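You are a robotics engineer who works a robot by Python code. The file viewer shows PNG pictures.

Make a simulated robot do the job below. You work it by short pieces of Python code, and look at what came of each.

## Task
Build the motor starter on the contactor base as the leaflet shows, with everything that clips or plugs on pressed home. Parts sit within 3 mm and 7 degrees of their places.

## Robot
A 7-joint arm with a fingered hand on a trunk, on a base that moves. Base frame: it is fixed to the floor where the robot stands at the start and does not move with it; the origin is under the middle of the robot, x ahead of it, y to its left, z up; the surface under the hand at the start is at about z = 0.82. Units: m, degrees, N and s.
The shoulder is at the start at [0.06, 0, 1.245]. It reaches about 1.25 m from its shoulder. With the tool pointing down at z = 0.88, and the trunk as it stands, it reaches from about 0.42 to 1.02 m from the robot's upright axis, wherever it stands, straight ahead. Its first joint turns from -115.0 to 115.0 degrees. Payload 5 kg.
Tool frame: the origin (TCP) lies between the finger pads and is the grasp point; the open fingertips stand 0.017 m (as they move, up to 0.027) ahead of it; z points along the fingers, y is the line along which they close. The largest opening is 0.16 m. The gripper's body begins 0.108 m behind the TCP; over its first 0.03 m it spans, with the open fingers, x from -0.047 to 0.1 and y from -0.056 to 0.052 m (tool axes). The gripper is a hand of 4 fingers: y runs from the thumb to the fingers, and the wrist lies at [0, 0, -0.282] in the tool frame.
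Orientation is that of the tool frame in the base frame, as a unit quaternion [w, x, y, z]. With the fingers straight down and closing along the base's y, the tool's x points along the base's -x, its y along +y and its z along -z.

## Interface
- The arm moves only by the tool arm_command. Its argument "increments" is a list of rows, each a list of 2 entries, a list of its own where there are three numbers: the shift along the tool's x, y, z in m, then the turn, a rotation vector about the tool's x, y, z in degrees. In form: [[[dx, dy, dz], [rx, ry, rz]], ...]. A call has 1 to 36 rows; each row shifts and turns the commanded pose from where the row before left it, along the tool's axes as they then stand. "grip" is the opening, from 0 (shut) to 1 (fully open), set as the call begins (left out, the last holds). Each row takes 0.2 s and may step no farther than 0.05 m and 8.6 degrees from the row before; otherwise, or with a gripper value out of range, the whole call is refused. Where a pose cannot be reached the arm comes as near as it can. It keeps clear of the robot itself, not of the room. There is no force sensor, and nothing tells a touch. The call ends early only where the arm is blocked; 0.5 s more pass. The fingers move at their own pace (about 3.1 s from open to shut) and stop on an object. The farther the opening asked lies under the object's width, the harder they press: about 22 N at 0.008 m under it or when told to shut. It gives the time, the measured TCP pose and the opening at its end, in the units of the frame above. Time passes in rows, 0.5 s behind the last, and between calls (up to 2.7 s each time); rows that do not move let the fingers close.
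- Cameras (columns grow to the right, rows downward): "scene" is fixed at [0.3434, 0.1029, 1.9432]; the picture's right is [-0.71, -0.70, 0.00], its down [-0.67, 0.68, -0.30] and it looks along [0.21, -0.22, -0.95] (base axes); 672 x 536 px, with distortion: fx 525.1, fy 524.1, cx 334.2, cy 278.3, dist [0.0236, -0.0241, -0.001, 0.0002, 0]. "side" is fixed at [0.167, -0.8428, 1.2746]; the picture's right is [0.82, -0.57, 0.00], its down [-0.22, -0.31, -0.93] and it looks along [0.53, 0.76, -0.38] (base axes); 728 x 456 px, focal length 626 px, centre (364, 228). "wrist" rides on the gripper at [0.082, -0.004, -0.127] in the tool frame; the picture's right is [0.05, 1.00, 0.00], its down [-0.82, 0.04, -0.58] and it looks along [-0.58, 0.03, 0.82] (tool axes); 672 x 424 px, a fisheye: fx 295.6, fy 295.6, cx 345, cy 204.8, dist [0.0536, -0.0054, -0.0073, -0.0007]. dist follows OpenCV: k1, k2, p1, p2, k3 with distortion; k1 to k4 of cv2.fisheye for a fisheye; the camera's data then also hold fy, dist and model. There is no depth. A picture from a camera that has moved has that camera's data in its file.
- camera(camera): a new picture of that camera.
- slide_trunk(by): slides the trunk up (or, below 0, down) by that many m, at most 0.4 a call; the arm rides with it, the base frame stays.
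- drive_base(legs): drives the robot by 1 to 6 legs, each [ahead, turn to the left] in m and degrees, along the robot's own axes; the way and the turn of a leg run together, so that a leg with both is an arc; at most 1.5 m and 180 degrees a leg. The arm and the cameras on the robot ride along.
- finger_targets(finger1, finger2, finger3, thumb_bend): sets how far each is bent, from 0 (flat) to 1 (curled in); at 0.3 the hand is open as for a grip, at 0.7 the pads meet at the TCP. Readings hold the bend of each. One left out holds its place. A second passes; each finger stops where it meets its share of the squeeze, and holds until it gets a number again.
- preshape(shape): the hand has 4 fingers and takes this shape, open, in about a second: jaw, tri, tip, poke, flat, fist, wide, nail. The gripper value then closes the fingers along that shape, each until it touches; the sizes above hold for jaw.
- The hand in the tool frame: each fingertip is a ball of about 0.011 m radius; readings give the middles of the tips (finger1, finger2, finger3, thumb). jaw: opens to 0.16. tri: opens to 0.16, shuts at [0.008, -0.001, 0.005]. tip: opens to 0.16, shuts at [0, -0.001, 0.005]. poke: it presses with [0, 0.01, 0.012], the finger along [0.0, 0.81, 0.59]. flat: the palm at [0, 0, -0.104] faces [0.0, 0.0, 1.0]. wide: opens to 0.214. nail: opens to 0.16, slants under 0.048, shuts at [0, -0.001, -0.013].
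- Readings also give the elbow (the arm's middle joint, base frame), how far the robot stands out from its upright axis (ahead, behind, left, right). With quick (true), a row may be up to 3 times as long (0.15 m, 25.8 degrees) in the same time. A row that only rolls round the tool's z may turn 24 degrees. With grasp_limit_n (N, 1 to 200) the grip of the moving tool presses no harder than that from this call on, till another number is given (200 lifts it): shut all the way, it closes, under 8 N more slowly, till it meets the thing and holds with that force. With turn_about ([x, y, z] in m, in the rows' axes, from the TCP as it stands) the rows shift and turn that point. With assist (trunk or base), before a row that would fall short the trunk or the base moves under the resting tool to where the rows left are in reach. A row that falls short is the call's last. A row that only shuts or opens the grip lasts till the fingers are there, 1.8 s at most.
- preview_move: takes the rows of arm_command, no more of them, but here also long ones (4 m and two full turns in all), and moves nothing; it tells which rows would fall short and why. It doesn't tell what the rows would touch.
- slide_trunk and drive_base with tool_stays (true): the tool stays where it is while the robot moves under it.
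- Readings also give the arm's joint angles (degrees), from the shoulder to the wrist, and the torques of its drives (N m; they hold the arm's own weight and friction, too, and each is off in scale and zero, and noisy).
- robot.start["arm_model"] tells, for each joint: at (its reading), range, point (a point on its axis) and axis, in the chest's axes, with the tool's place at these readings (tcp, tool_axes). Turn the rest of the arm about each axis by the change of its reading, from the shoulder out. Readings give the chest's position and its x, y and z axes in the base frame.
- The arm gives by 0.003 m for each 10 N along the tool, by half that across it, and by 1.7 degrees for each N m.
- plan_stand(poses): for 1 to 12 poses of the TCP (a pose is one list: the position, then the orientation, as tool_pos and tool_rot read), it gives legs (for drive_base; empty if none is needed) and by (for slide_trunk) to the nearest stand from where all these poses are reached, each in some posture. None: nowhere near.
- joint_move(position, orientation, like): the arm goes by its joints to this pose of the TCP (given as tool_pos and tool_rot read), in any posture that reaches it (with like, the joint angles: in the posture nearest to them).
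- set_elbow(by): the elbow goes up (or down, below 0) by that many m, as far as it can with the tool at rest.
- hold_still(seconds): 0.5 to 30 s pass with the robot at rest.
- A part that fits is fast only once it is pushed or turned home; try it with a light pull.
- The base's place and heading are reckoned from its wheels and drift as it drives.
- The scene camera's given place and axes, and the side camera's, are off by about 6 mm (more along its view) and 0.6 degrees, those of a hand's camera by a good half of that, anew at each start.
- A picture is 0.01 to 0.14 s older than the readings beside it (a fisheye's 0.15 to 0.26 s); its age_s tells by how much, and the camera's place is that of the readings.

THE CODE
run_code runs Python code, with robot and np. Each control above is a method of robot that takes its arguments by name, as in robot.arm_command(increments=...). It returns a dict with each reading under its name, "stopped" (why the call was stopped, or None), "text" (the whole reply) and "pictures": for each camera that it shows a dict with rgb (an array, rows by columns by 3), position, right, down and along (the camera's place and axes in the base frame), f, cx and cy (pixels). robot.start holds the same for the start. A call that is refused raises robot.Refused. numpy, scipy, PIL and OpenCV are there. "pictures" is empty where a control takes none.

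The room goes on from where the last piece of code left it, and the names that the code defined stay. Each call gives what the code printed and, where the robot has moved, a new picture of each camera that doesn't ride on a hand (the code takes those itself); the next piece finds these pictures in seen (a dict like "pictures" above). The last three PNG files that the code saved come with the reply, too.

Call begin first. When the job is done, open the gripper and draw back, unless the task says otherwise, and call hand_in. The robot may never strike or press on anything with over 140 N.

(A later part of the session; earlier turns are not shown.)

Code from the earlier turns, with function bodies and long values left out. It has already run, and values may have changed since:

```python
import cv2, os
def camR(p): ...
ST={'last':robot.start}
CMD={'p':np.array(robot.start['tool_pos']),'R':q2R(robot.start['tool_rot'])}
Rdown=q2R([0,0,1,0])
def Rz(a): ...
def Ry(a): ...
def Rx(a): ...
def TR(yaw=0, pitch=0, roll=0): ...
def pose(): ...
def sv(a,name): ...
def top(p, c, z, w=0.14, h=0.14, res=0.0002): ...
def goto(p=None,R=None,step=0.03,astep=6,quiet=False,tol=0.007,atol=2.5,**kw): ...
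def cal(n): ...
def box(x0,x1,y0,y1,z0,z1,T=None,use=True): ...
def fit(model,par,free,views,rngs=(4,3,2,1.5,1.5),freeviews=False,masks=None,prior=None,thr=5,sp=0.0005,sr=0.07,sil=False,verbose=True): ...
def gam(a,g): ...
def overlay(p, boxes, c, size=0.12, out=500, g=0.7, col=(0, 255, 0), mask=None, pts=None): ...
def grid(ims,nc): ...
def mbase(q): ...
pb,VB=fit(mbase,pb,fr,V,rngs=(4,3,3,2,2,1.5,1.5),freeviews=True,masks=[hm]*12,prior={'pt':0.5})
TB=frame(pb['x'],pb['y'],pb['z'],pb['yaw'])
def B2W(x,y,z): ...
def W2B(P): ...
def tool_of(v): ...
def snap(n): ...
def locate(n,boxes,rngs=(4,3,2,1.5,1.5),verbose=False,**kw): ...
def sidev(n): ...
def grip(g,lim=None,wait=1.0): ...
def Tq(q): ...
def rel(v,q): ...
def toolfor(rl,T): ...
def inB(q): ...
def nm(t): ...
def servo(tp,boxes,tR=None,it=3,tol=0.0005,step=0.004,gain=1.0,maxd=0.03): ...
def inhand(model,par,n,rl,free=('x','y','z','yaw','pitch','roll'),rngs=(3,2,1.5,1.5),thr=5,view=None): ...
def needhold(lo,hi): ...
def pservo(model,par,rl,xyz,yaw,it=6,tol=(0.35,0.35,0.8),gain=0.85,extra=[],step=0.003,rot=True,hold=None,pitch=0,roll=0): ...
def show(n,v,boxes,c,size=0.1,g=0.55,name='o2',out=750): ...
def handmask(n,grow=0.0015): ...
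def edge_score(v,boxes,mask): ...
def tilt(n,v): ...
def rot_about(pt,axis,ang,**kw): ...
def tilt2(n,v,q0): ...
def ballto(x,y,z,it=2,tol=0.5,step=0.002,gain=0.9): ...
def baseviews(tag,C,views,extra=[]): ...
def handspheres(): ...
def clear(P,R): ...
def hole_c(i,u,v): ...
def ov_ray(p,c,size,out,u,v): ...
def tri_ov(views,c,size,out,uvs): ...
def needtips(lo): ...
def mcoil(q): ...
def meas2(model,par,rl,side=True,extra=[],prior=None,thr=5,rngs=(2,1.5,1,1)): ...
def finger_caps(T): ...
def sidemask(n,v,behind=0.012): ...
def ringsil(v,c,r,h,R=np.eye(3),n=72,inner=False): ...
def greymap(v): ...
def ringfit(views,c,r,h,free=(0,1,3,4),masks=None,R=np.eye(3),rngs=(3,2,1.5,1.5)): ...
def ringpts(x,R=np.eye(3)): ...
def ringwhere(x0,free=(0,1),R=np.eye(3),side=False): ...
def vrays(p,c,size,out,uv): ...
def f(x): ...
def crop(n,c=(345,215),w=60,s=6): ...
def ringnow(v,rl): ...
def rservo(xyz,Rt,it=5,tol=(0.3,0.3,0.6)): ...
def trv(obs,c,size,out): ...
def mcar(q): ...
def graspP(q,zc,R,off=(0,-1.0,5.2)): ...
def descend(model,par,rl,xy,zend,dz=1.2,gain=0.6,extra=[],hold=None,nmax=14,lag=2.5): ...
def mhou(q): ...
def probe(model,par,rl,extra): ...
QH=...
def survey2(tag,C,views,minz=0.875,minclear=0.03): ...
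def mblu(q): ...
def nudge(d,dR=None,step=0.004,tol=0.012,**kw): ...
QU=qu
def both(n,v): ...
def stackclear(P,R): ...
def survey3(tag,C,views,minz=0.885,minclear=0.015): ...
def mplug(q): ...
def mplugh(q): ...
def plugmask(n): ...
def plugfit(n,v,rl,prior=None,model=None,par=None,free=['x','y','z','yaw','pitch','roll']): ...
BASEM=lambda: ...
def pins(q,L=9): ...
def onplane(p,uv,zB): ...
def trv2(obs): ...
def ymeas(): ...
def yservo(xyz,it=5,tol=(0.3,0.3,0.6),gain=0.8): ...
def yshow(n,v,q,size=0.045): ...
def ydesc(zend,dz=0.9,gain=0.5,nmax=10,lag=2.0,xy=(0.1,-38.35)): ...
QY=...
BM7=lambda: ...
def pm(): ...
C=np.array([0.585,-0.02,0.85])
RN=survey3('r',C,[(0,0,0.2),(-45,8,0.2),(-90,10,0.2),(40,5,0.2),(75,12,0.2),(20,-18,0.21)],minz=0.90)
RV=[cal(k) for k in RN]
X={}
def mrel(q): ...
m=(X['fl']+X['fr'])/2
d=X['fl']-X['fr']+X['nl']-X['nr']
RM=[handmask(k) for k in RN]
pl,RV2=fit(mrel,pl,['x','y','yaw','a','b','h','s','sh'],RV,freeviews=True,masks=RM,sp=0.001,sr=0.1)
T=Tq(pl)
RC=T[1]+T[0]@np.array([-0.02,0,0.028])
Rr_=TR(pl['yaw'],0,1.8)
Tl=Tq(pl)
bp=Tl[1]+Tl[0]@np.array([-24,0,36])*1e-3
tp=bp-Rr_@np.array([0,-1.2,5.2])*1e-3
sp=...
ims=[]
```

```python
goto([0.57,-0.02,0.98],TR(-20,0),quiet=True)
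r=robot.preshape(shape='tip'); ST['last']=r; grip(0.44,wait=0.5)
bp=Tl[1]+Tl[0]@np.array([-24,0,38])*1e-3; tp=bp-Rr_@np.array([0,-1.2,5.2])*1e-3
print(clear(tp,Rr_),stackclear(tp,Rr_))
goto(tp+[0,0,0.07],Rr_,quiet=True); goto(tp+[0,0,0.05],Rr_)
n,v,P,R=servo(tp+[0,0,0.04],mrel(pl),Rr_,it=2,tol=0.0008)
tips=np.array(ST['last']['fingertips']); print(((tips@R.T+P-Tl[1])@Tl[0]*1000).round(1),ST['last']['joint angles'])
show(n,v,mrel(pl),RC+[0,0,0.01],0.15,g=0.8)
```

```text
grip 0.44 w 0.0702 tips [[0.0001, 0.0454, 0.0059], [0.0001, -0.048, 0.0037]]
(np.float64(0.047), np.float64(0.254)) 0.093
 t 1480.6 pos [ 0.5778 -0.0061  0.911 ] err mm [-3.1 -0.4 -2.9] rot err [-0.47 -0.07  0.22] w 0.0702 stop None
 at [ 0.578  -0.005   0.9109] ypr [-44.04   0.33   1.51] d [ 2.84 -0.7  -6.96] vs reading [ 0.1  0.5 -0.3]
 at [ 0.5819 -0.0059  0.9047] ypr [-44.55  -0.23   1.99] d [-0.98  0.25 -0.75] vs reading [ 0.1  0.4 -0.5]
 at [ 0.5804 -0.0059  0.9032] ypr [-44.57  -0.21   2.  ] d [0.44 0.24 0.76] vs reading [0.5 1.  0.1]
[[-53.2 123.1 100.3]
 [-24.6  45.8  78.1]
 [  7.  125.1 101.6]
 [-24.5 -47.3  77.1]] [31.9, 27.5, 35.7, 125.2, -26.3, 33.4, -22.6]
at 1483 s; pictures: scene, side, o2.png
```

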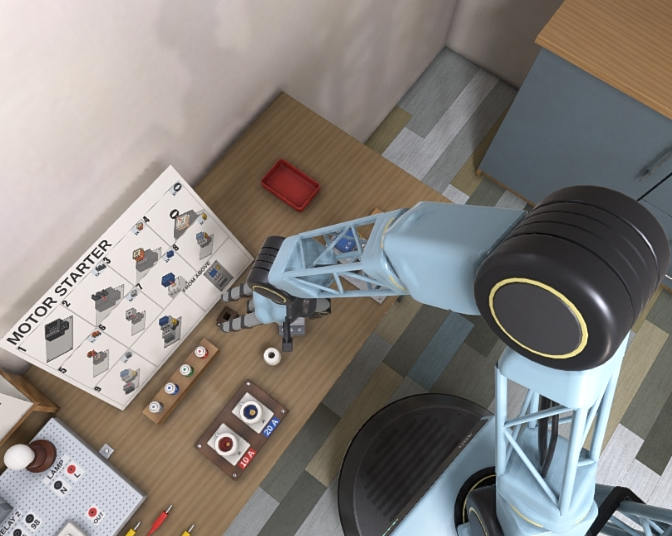

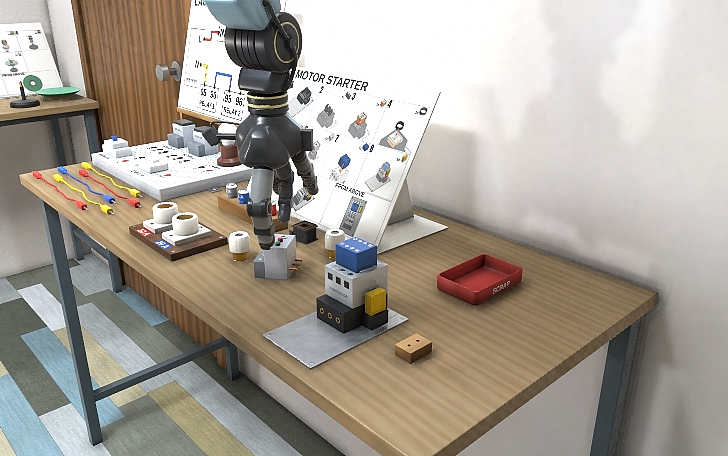

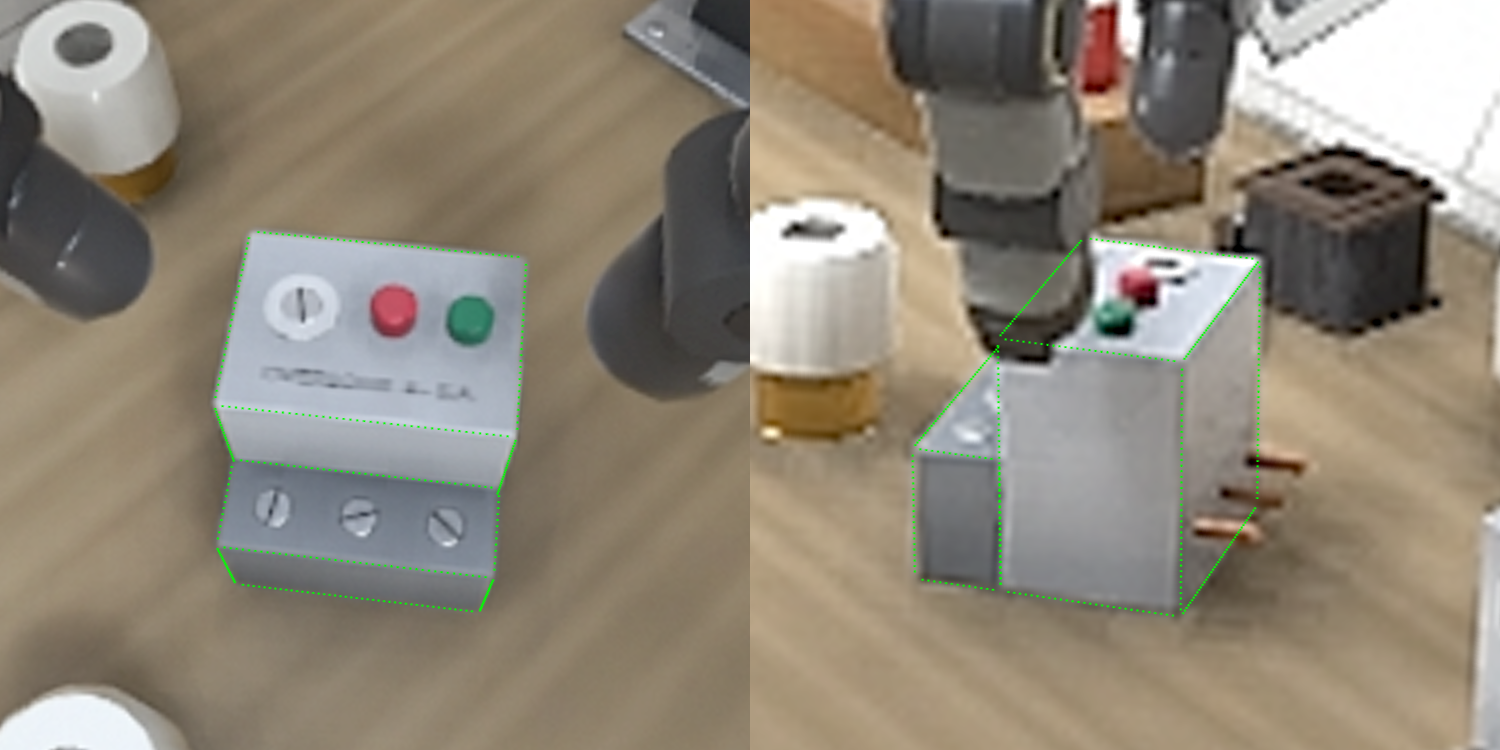

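```python
nudge([0,0,-0.033],step=0.005,quiet=True)
n,v,P,R=servo(tp,mrel(pl),None,it=3,tol=0.0009)
tips=np.array(ST['last']['fingertips']); print(((tips@R.T+P-Tl[1])@Tl[0]*1000).round(1))
assert abs(P-tp).max()<0.002
r=grip(0.29,wait=2.0); print(r['fingertips'])
nudge([0,0,0.005],step=0.002,quiet=True)
n=nm('r'); v=snap(n); RL=rel(v,dict(pl,z=pl['z']+5)); ql,RL=inhand(mrel,pl,n,RL)
for w in (6,4,4):
    ST['last']=robot.hold_still(seconds=w); n=nm('r'); v=snap(n); print(ST['last']['fingertips']); ql,RL=inhand(mrel,pl,n,RL)
show(n,v,mrel(ql),RC+[0,0,0.01],0.15,g=0.8)
```

```text
at [ 0.5803 -0.0056  0.8705] ypr [-44.58  -0.22   2.  ] d [ 0.58 -0.08 -6.52] vs reading [-0.5  0.9 -0.2]
 at [ 0.5824 -0.0063  0.8642] ypr [-44.59  -0.28   1.99] d [-1.54  0.62 -0.31] vs reading [ 0.  -0.7 -1. ]
 at [ 0.5801 -0.0053  0.8639] ypr [-44.51  -0.29   1.95] d [ 0.8  -0.42  0.08] vs reading [-0.7  0.1  0.1]
[[-54.  123.3  60.9]
 [-25.4  46.1  38.7]
 [  6.2 125.4  62.2]
 [-25.2 -47.1  37.8]]
grip 0.29 w 0.0497 tips [[0.0004, 0.0354, 0.0051], [0.0011, -0.0377, 0.0036]]
[[0.0304, 0.0954, 0.005], [0.0004, 0.0354, 0.0051], [-0.03, 0.1089, -0.0002], [0.0011, -0.0377, 0.0036]]
 t 1492.8 w 0.0496 in tool [-25.47  -2.13  42.42] [-0.05 -0.98 -2.91] px [340.67 188.49] world z 826.48 tilt -0.74 -0.92
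[[0.0304, 0.0954, 0.005], [0.0004, 0.0354, 0.0051], [-0.03, 0.1089, -0.0002], [0.0011, -0.0377, 0.0036]]
 t 1499.3 w 0.0496 in tool [-25.48  -2.17  42.43] [-0.08 -0.98 -2.95] px [340.62 188.49] world z 826.42 tilt -0.74 -0.95
[[0.0304, 0.0954, 0.005], [0.0004, 0.0354, 0.0051], [-0.03, 0.1089, -0.0002], [0.0011, -0.0377, 0.0036]]
 t 1503.8 w 0.0496 in tool [-25.52  -2.19  42.4 ] [-0.08 -1.04 -2.98] px [340.58 188.56] world z 826.45 tilt -0.8 -0.99
[[0.0304, 0.0954, 0.005], [0.0002, 0.0347, 0.0061], [-0.03, 0.1089, -0.0002], [0.0011, -0.0377, 0.0036]]
 t 1508.3 w 0.0496 in tool [-25.48  -2.21  42.43] [-0.1  -0.98 -2.95] px [340.57 188.48] world z 826.37 tilt -0.74 -0.96
at 1508 s; pictures: scene, side, o2.png
```

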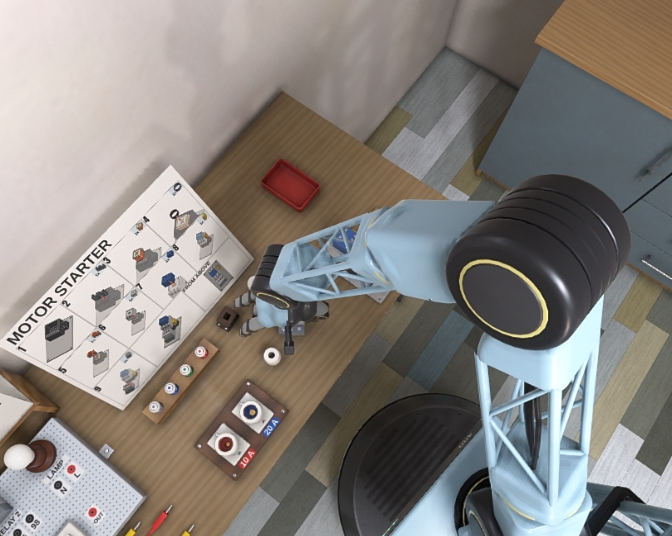

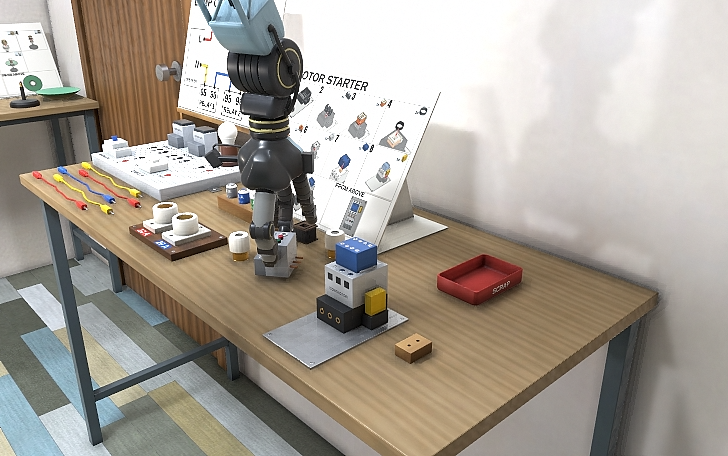

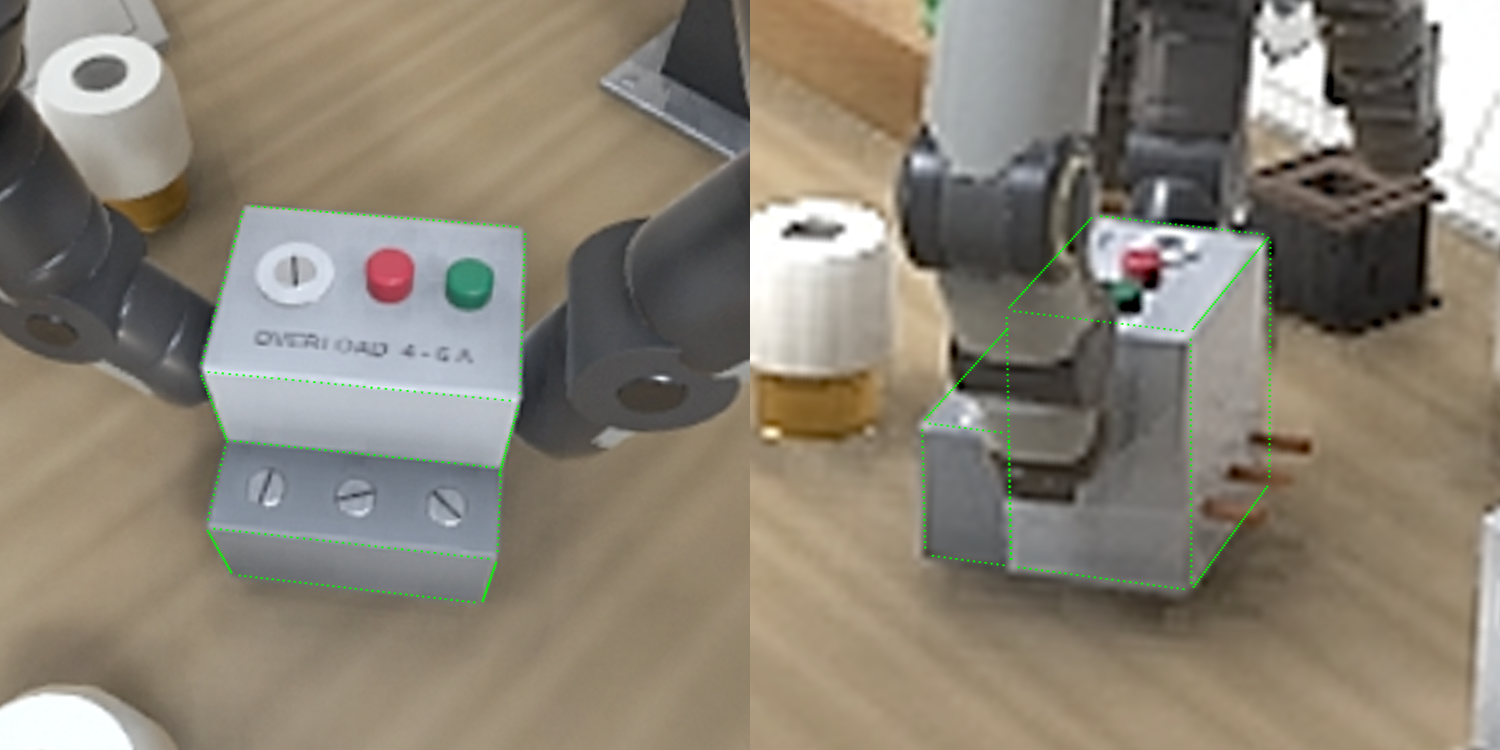

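```python
goto([CMD['p'][0],CMD['p'][1],0.905],step=0.006,quiet=True); needhold(0.047,0.053)
ST['last']=robot.hold_still(seconds=3); n=nm('r'); v=snap(n); print(ST['last']['fingertips']); ql,RL=inhand(mrel,pl,n,RL)
tp,Rt=toolfor(RL,(TB[0],B2W(-76,115,35))); goto(tp,Rt,step=0.008,astep=3,quiet=True); needhold(0.047,0.053)
n=nm('r'); v=snap(n); ql,RL=inhand(mrel,pl,n,RL); print(inB(ql))
tp,Rt=toolfor(RL,(TB[0],B2W(-76,0,15))); goto(tp,Rt,step=0.008,astep=3); needhold(0.047,0.053)
EX8=mhou(QH)[:1]+mblu(QU)+[dict(b,use=False) for b in mplug(QY)]
n,v,ql,RL2=meas2(mrel,pl,RL,extra=EX8); print(ST['last']['joint angles'],ST['last']['fingertips'])
def rpins(q):
    T=Tq(q); return np.array([T[1]+T[0]@np.array([x,y,15.9])*1e-3 for y in(-17,0,17) for x in(0,13.3)])
RHOLES=np.array([B2W(-48.9,y,16) for y in(-17,0,17)])
c=B2W(-65,0,35)
sv(grid([overlay(v,mrel(ql)+mbase(pb)+EX8,c,0.16,750,g=0.7),overlay(sidev(n),mrel(ql)+mbase(pb)+EX8,c,0.12,750,g=0.7,pts=np.vstack([rpins(ql),RHOLES]))],2),'o2')
```

```text
[[0.0304, 0.0954, 0.005], [0.0002, 0.0347, 0.0061], [-0.03, 0.1089, -0.0002], [0.0011, -0.0377, 0.0036]]
 t 1513.3 w 0.0497 in tool [-25.21  -1.98  42.66] [-0.05 -0.65 -1.65] px [340.92 187.99] world z 860.16 tilt -0.45 0.35
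 t 1517.7 w 0.0497 in tool [-25.19  -1.77  43.03] [-0.26 -0.38 -1.81] px [341.24 187.68] world z 855.24 tilt 0.06 -0.17
(array([-76.54, 114.96,  30.75]), array([-0.57,  0.06, -0.17]))
 t 1521.2 pos [ 0.5012 -0.2117  0.8794] err mm [-3.  -0.8 -3.3] rot err [-0.19  0.18 -0.04] w 0.0489 stop None
 part in base frame [-77.91   0.46  10.96] [-0.08  0.15 -0.14] w 0.0494
   fit [-77.74  -0.13  12.01] [-0.15 -0.67 -1.37] in tool [-25.35  -2.32  41.96] [-0.31 -1.2  -3.04]
[65.6, 33.0, 46.8, 128.2, -39.9, 36.1, -87.0] [[0.0304, 0.0954, 0.005], [0.0003, 0.0348, 0.0061], [-0.03, 0.1089, -0.0002], [0.0003, -0.0379, 0.0041]]
at 1522 s; pictures: scene, side, o2.png
```

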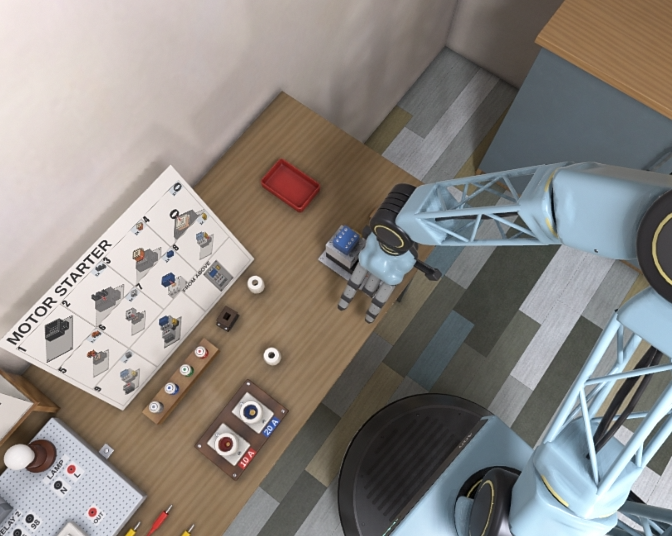

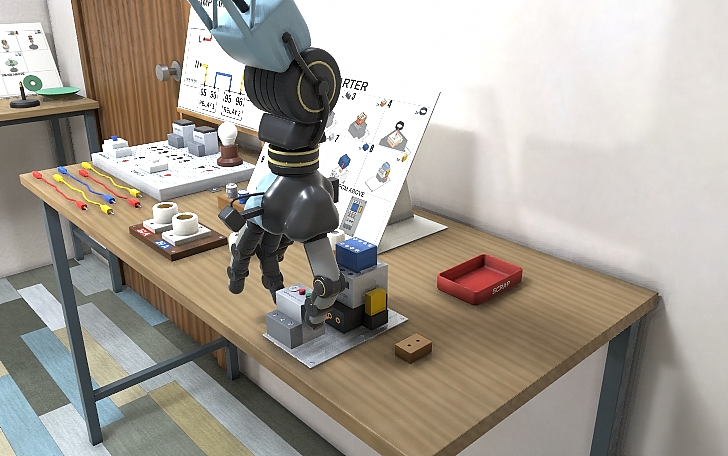

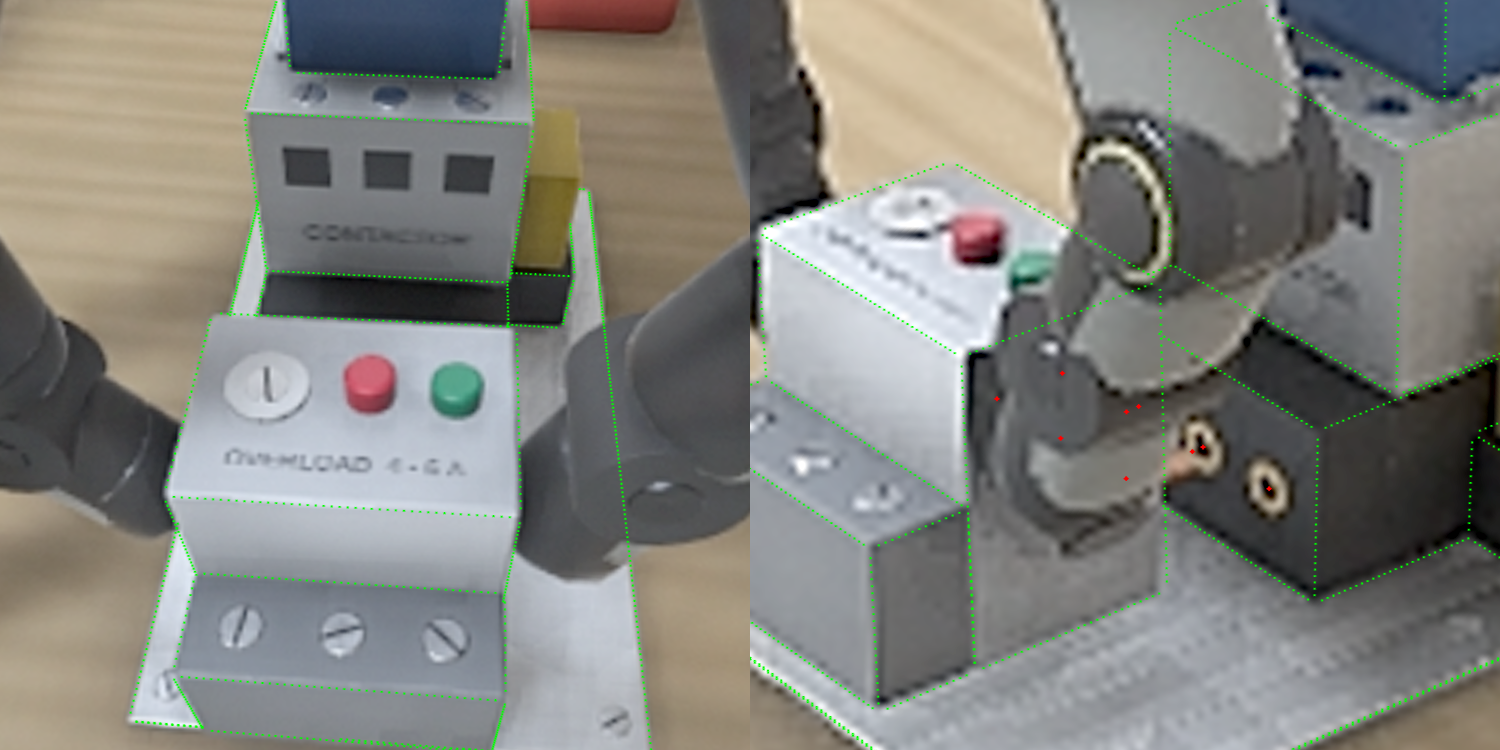

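```python
RL=(Rdown@Rz(-0.28)@Ry(-0.8)@Rx(-2.4),(RL[1]+RL2[1])/2)
n,v,q=pservo(mrel,pl,RL,(-66.5,0,6),0,it=3,tol=(1,0.6,1.5),extra=EX8,hold=(0.047,0.053))
n,v,ql,RL2=meas2(mrel,pl,RL,extra=EX8)
n,v,q=descend(mrel,pl,RL,(-66.5,0),-0.6,dz=1.2,gain=0.5,extra=EX8,hold=(0.047,0.053),lag=2.0)
n,v,ql,RL2=probe(mrel,pl,RL,EX8); print(ST['last']['joint torques'])
c=B2W(-60,0,28)
sv(grid([overlay(v,mrel(ql)+mbase(pb)+EX8,c,0.15,750,g=0.7),overlay(sidev(n),mrel(ql)+mbase(pb)+EX8,c,0.10,750,g=0.7,pts=np.vstack([rpins(ql)[:2],RHOLES[:1]]))],2),'o2')
```

```text
part in base frame [-77.87   0.23  11.52] [-0.11 -0.27 -0.73] w 0.0494
 part in base frame [-66.64  -0.43   8.45] [-0.14 -0.36 -0.03] w 0.0494
 part in base frame [-65.78   0.08   5.84] [-0.17 -0.32 -0.02] w 0.0494
 part in base frame [-65.88   0.1    5.84] [-0.17 -0.33 -0.02] w 0.0494
   fit [-65.98  -0.21   6.23] [-0.06 -0.44 -0.86] in tool [-25.17  -2.34  42.1 ] [-0.17 -0.9  -3.24]
 part in base frame [-65.86   0.09   5.85] [-0.17 -0.33 -0.02] w 0.0494
 part in base frame [-67.16   0.15   4.12] [-0.16 -0.37 -0.01] w 0.0494
 part in base frame [-65.43   0.49   3.46] [-0.17 -0.37 -0.02] w 0.0494
 part in base frame [-65.32   0.29   2.51] [-0.15 -0.31 -0.03] w 0.0494
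 part in base frame [-65.28   0.15   0.78] [-0.17 -0.38 -0.01] w 0.0494
 part in base frame [-66.61   0.39   0.6 ] [-0.17 -0.38 -0.07] w 0.0497
 part in base frame [-66.6    0.2    0.16] [-0.14 -0.34 -0.07] w 0.0503
 part in base frame [-66.59   0.11  -0.32] [-0.13 -0.34 -0.08] w 0.0504
 part in base frame [-66.58   0.11  -0.32] [-0.13 -0.34 -0.06] w 0.0501
   fit [-66.44  -0.08   0.87] [-0.16 -0.68 -0.5 ] in tool [-25.4   -2.19  41.29] [-0.3  -1.14 -2.84]
     cmd-meas [ 1.  -1.  -0.6] tips [[0.5, 34.3, 5.8], [0.4, -37.0, 3.5]]
[0.81, -34.75, 9.8, -5.33, 0.17, 0.09, 0.03]
at 1535 s; pictures: scene, side, o2.png
```

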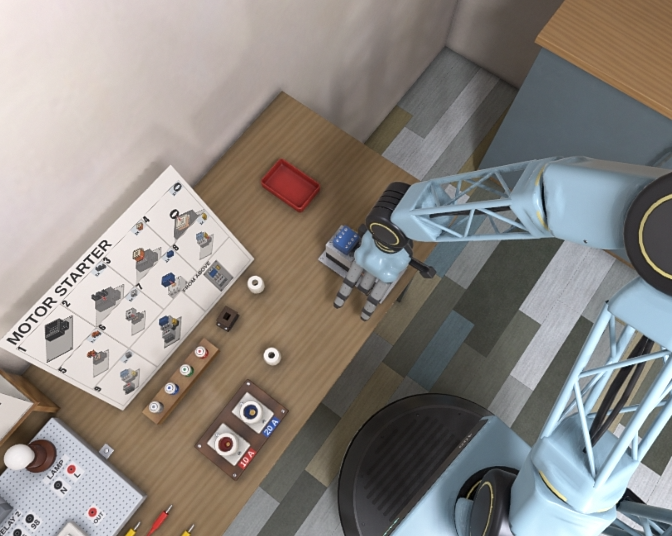

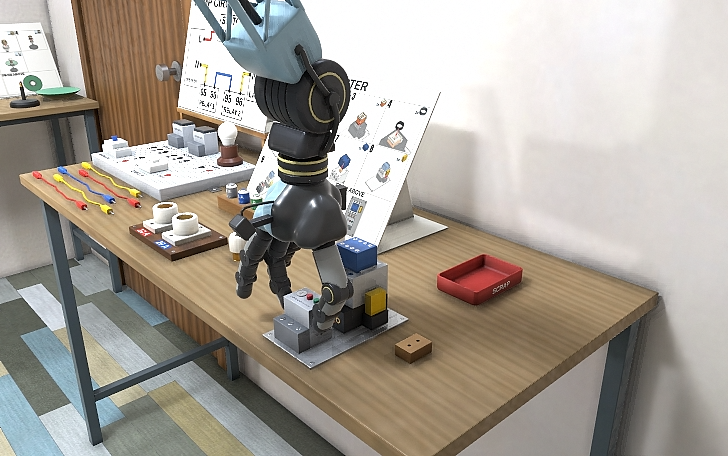

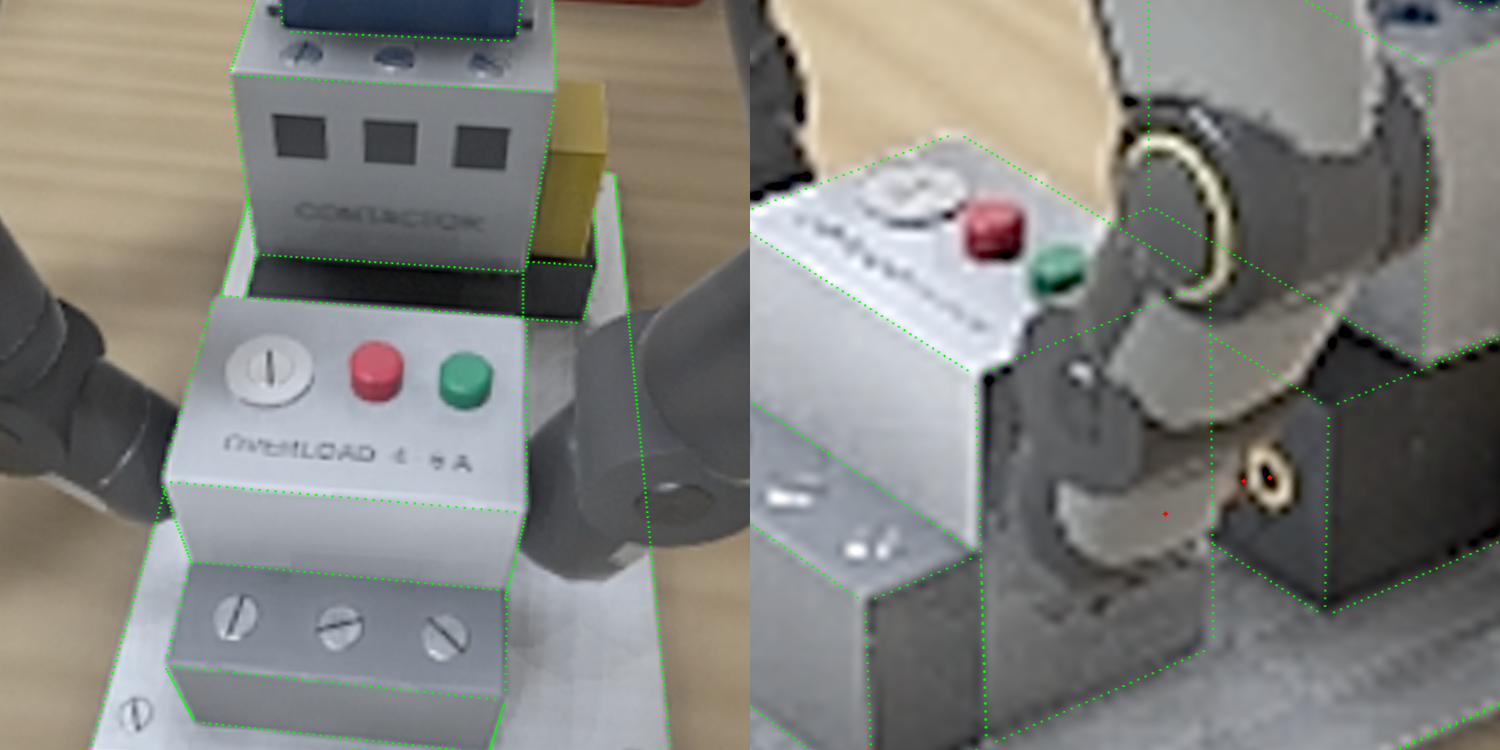

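```python
grip(0.46,wait=2.5)
nudge([0,0,0.045],step=0.006,quiet=True)
def relfit(q0,tag='r',free=['x','y','z','yaw','pitch','roll'],side=True):
    n=nm(tag); v=snap(n); v=locate(n,mbase(pb)+EX8+[dict(b,use=False) for b in mrel(q0)])
    oc=[dict(b,use=False) for b in mbase(pb)+EX8]
    q,_=fit(lambda q:mrel(q)+oc,q0,free,[v]+([sidev(n)] if side else []),rngs=(3,2,1.5,1,1),masks=[handmask(n)]+([sidemask(n,v)] if side else []),prior=dict(pitch=3,roll=3,yaw=3),verbose=False)
    print(' relay',*inB(q),'tool',W2B(tool_of(v)[0]).round(1),'cmd-meas',((CMD['p']-pose()[0])@TB[0]*1000).round(1),'w',ST['last']['gripper_width']); return n,v,q
n,v,ql=relfit(ql)
c=B2W(-57,-10,20)
sv(grid([overlay(v,mrel(ql)+mbase(pb)+EX8,B2W(-60,0,28),0.15,750,g=0.7),overlay(sidev(n),mrel(ql)+mbase(pb)+EX8,c,0.07,750,g=0.7,pts=np.vstack([rpins(ql)[:4],RHOLES[:2]]))],2),'o2')
```

```text
grip 0.46 w 0.073 tips [[-0.0002, 0.0468, 0.0059], [-0.0004, -0.0487, 0.0049]]
 relay [-66.54   0.27   0.95] [ 0.08 -0.59 -0.15] tool [-92.9   0.1  84.1] cmd-meas [ 2.1 -0.8  3.5] w 0.073
at 1541 s; pictures: scene, side, o2.png
```

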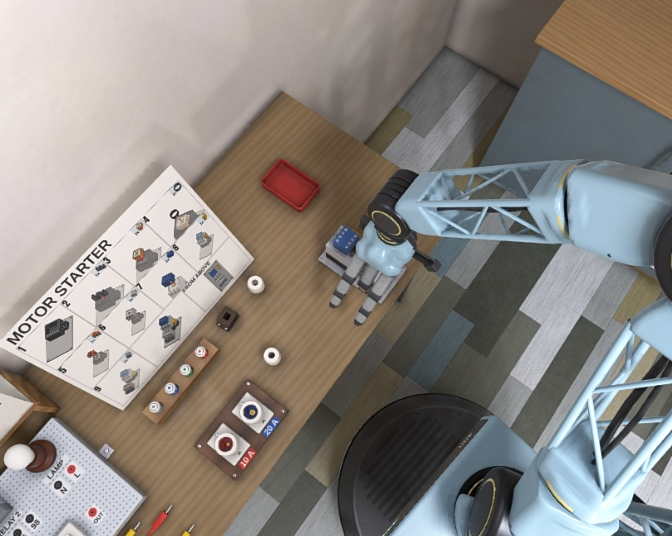

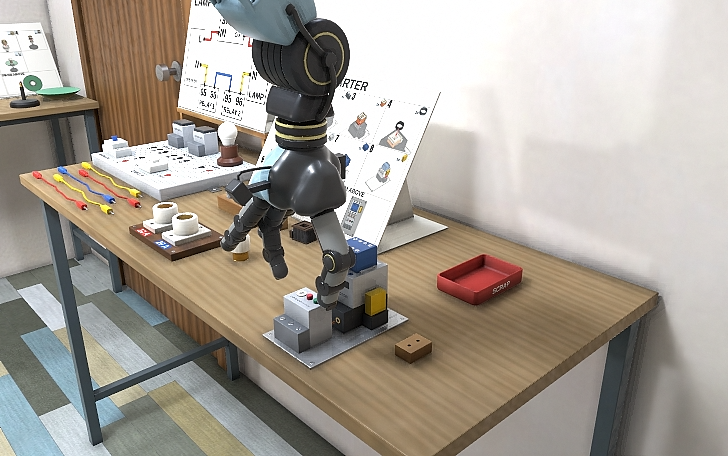

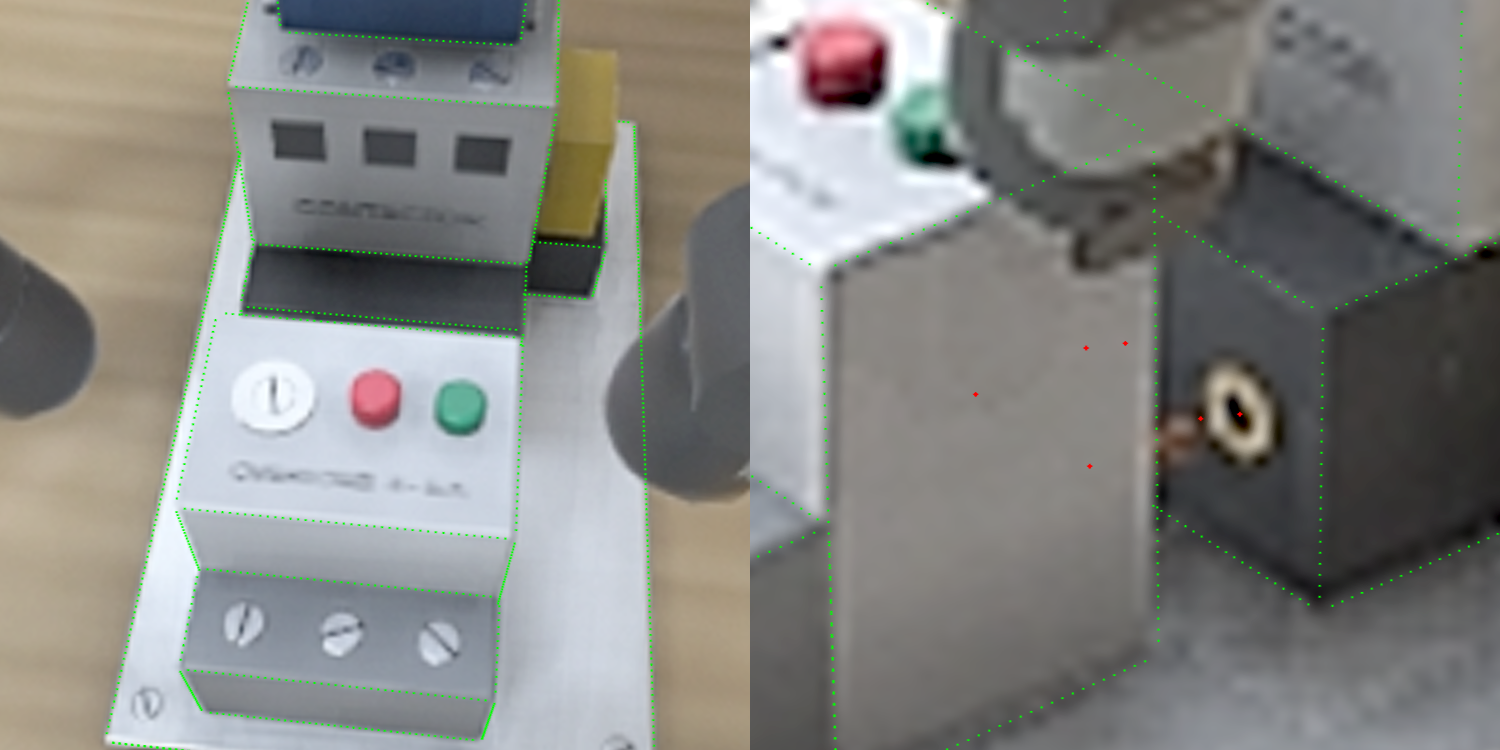

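```python
QL=dict(ql); Rr_=TR(7.57,0,1.8)
bp=B2W(-66.5-23,0.1,21); tp=bp-Rr_@np.array([0,-1.6,5.2])*1e-3
BM8=lambda q: mbase(pb)+EX8+[dict(b,use=False) for b in mrel(q)]
P,R=tool_of(v); nudge(np.r_[(tp-P)[:2],0],Rr_@R.T,quiet=True); nudge([0,0,(tp-P)[2]+0.008],step=0.005,quiet=True)
n,v,P,R=servo(tp,BM8(QL),Rr_,it=4,tol=0.0006,gain=0.85)
assert abs(P-tp).max()<0.0015
r=grip(0.29,wait=7.0); print(r['fingertips'])
n,v,ql=relfit(QL); RL=rel(v,ql); print(RL[1]*1000,ST['last']['joint torques'])
sv(grid([overlay(v,mrel(ql)+mbase(pb)+EX8,B2W(-60,0,28),0.15,750,g=0.7),overlay(sidev(n),mrel(ql)+mbase(pb)+EX8,c,0.1,750,g=0.7)],2),'o2')
```

```text
at [ 0.5154 -0.2083  0.8591] ypr [ 7.74 -0.19  2.02] d [-0.05  0.17 -8.34] vs reading [ 0.6  0.3 -0.8]
 at [ 0.5149 -0.2076  0.8516] ypr [ 7.76 -0.14  2.02] d [ 0.44 -0.52 -0.84] vs reading [0.8 1.  0.1]
 at [ 0.5156 -0.2084  0.8505] ypr [ 7.75 -0.13  2.  ] d [-0.33  0.25  0.24] vs reading [-0.8  0.2 -0.7]
grip 0.29 w 0.0501 tips [[0.0004, 0.034, 0.0055], [-0.0002, -0.0378, 0.0042]]
[[0.03, 0.0944, 0.0043], [0.0004, 0.034, 0.0055], [-0.0301, 0.0941, 0.0039], [-0.0002, -0.0378, 0.0042]]
 relay [-66.42   0.39   0.68] [-0.25 -0.55 -0.83] tool [-89.3   1.3  26.1] cmd-meas [ 1.  -1.2  2.6] w 0.0501
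[-22.9366  -1.8515  25.3356] [0.82, -39.11, 10.95, -5.51, 0.19, 0.22, 0.0]
at 1556 s; pictures: scene, side, o2.png
```

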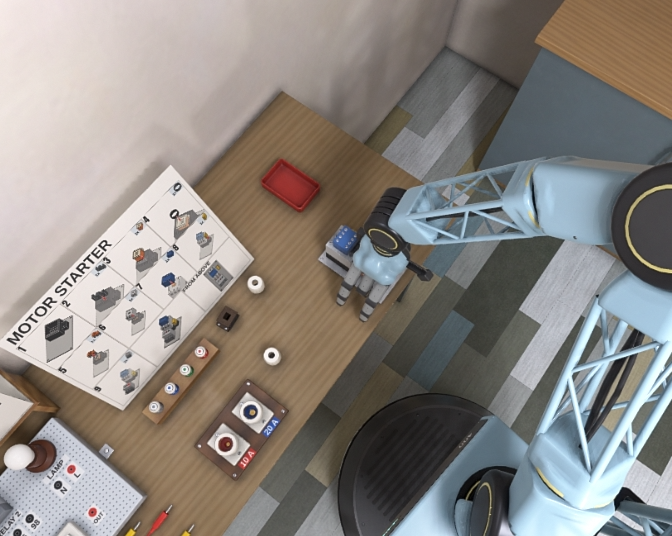

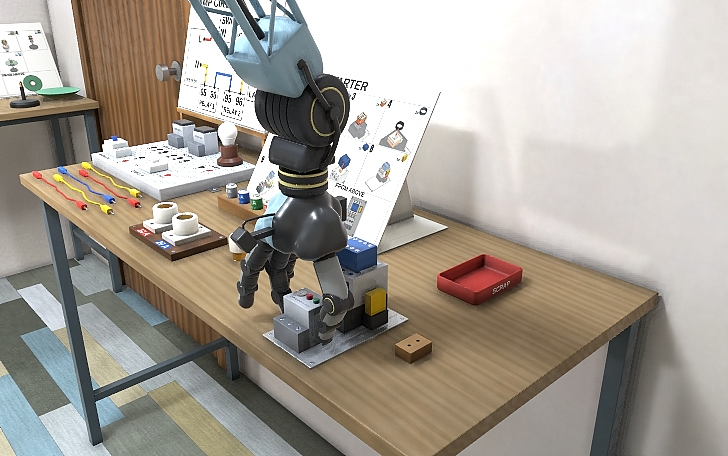

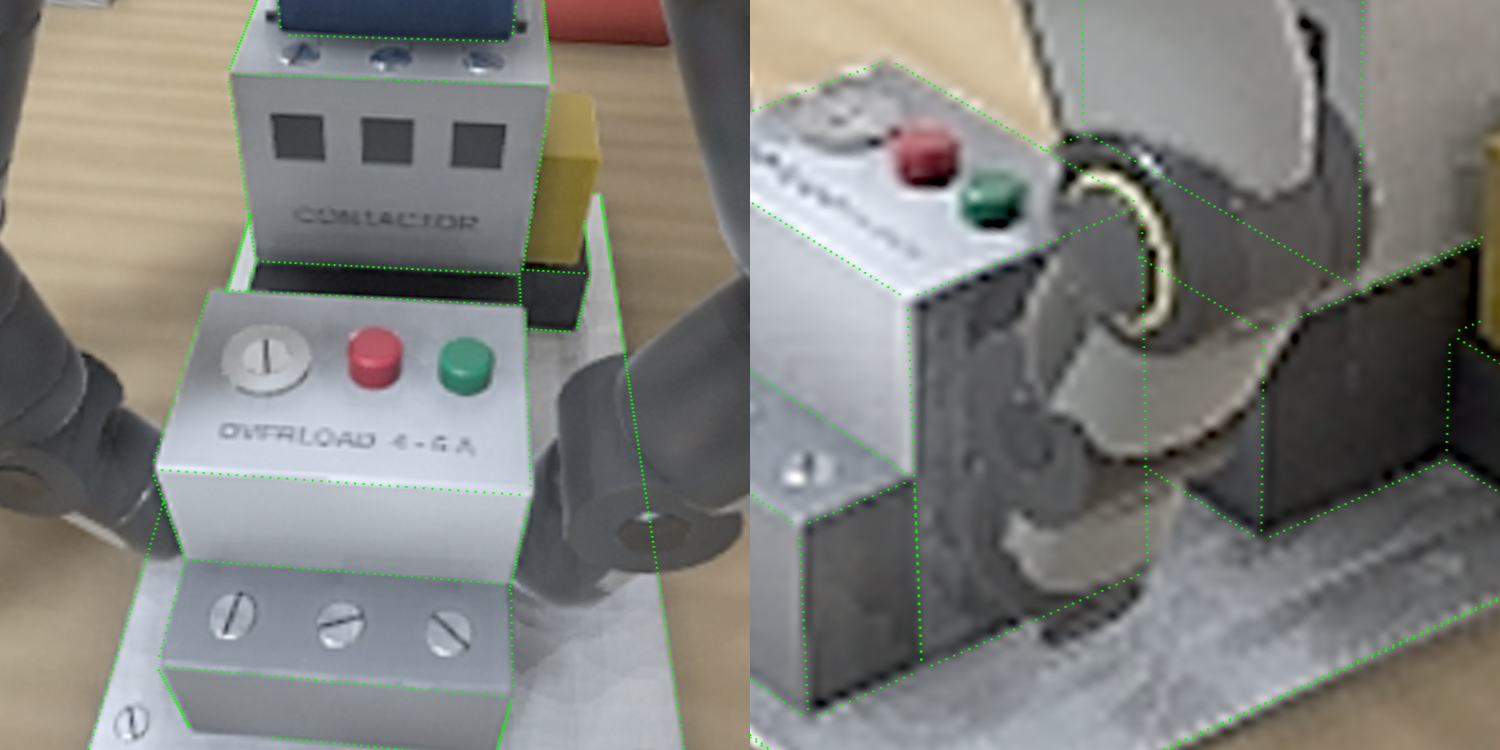

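```python
def rstep(q):
    n,v,q=relfit(q); T=Tq(q); tip=W2B(T[1]+T[0]@np.array([13.3,0,15.2])*1e-3); topc=W2B(T[1]+T[0]@np.array([-19,0,55])*1e-3)
    print('      tip',tip.round(2),'top y',topc[1].round(2),'torq',ST['last']['joint torques'][:4]); return n,v,q,tip,topc
nudge([0,0,-0.0018],step=0.001,quiet=True)
n,v,ql,tip,topc=rstep(ql)
for i in range(8):
    ey=-(tip[1]*0.6+topc[1]*0.4-0.1)
    if tip[0]>-50.3 and abs(ey)<0.3: break
    nudge(TB[0]@np.array([0.9 if tip[0]<-50.3 else 0,np.clip(0.6*ey,-0.7,0.7),0])*1e-3,step=0.001,quiet=True); n,v,ql,tip,topc=rstep(ql)
```

```text
relay [-66.43   0.49   0.63] [-0.18 -0.55 -0.78] tool [-89.3   1.3  25.9] cmd-meas [ 1.  -1.2  1.1] w 0.0501
      tip [-53.28   0.65  15.96] top y 1.29 torq [1.04, -37.75, 10.31, -6.07]
 relay [-65.52  -0.3    0.67] [-0.27 -0.55 -0.8 ] tool [-88.3   0.7  25.7] cmd-meas [ 3.5 -1.2  3.5] w 0.0501
      tip [-52.36  -0.15  16.  ] top y 0.57 torq [0.74, -37.43, 10.84, -6.25]
 relay [-64.67   0.28   0.79] [-0.04 -0.53 -0.52] tool [-87.4   1.1  26. ] cmd-meas [ 2.4 -1.9  0.8] w 0.0501
      tip [-51.51   0.41  16.11] top y 0.79 torq [0.86, -38.46, 11.44, -5.84]
 relay [-64.1   -0.37   0.67] [-0.28 -0.6  -0.78] tool [-86.9   0.6  25.8] cmd-meas [ 2.9 -1.6  1. ] w 0.0501
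      tip [-50.96  -0.23  16.01] top y 0.48 torq [0.81, -38.29, 10.25, -6.6]
 relay [-62.84  -0.68   0.67] [-0.29 -0.7  -0.79] tool [-85.7   0.3  25.8] cmd-meas [2.1 0.9 2.4] w 0.0501
      tip [-49.73  -0.53  16.03] top y 0.18 torq [0.76, -38.03, 10.78, -6.47]
 relay [-62.82  -0.66   0.7 ] [-0.26 -0.73 -0.78] tool [-85.7   0.3  25.8] cmd-meas [2.1 1.1 2.4] w 0.0501
      tip [-49.72  -0.51  16.06] top y 0.18 torq [0.49, -37.74, 10.76, -6.44]
 relay [-62.84  -0.68   0.68] [-0.3  -0.71 -0.77] tool [-85.7   0.3  25.8] cmd-meas [2.1 1.3 2.4] w 0.0501
      tip [-49.72  -0.54  16.04] top y 0.17 torq [0.88, -37.73, 10.73, -6.4]
 relay [-62.87  -0.67   0.7 ] [-0.27 -0.69 -0.76] tool [-85.7   0.3  25.8] cmd-meas [2.1 1.5 2.4] w 0.0501
      tip [-49.76  -0.53  16.05] top y 0.15 torq [0.79, -37.66, 10.82, -6.49]
 relay [-62.86  -0.67   0.7 ] [-0.26 -0.7  -0.76] tool [-85.7   0.3  25.8] cmd-meas [2.1 1.7 2.4] w 0.0501
      tip [-49.74  -0.52  16.06] top y 0.16 torq [0.76, -37.91, 10.74, -6.67]
at 1564 s; pictures: scene, side
```

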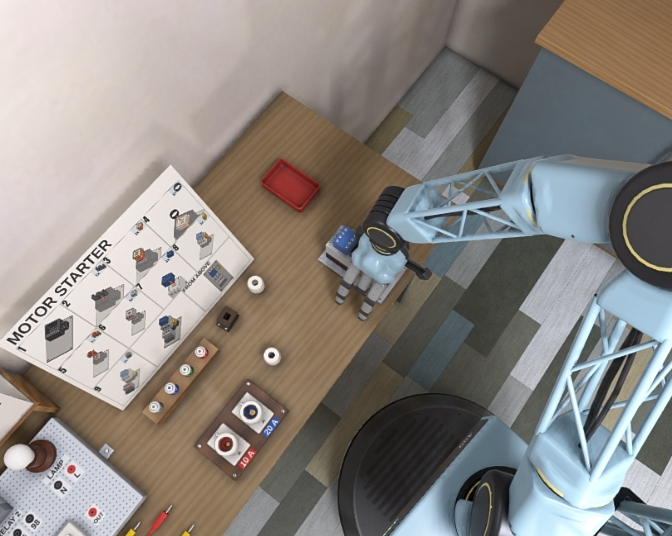

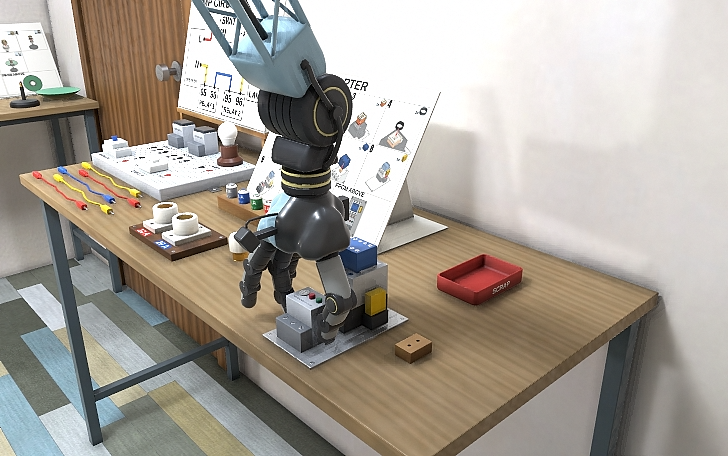

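```python
x0=tip[0]; c0=W2B(CMD['p'])[0]
for i in range(7):
    ey=-(tip[1]*0.5+topc[1]*0.5-0.05)
    nudge(TB[0]@np.array([1.0,np.clip(0.4*ey,-0.5,0.5),0])*1e-3,step=0.001,quiet=True); n,v,ql,tip,topc=rstep(ql)
    lag=(W2B(CMD['p'])[0]-c0)-(tip[0]-x0); print('      lag',round(lag,2))
    if lag>1.8: break
```

```text
relay [-62.     0.27   0.79] [-0.29 -0.52 -0.67] tool [-84.8   1.4  26.1] cmd-meas [ 2.9 -0.6  1.9] w 0.0501
      tip [-48.84   0.38  16.1 ] top y 1.01 torq [0.66, -38.63, 11.17, -5.9]
      lag 0.09
 relay [-60.97   0.31   0.88] [-0.16 -0.56 -0.59] tool [-83.8   1.2  26.1] cmd-meas [ 3.6 -1.1  2. ] w 0.0501
      tip [-47.82   0.43  16.21] top y 0.93 torq [1.18, -38.7, 10.93, -6.3]
      lag 0.08
 relay [-59.67  -0.01   0.73] [-0.18 -0.49 -0.59] tool [-82.4   0.9  26. ] cmd-meas [ 2.1 -1.4  1.6] w 0.0501
      tip [-46.5    0.11  16.04] top y 0.62 torq [0.98, -39.24, 11.12, -6.29]
      lag -0.24
 relay [-59.67  -0.02   0.72] [-0.17 -0.48 -0.59] tool [-82.4   0.9  26. ] cmd-meas [ 3.1 -1.6  1.6] w 0.0501
      tip [-46.49   0.1   16.03] top y 0.6 torq [0.82, -39.16, 11.13, -6.2]
      lag 0.75
 relay [-58.72  -0.06   0.66] [-0.1  -0.4  -0.51] tool [-81.4   0.7  25.9] cmd-meas [ 2.6 -1.5  1.5] w 0.0501
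      tip [-45.52   0.05  15.96] top y 0.46 torq [0.59, -38.37, 11.06, -6.3]
      lag 0.78
 relay [-57.79  -0.38   0.62] [-0.23 -0.35 -0.66] tool [-80.5   0.6  26. ] cmd-meas [ 3.1 -1.3  2.2] w 0.0501
      tip [-44.58  -0.25  15.9 ] top y 0.34 torq [0.75, -37.89, 11.38, -6.41]
      lag 0.84
 relay [-55.98  -0.16   0.63] [-0.23 -0.41 -0.6 ] tool [-78.6   0.8  25.7] cmd-meas [ 2.1 -1.7  2. ] w 0.0501
      tip [-42.79  -0.05  15.92] top y 0.5 torq [1.01, -37.96, 11.15, -6.6]
      lag 0.05
at 1572 s; pictures: scene, side
```

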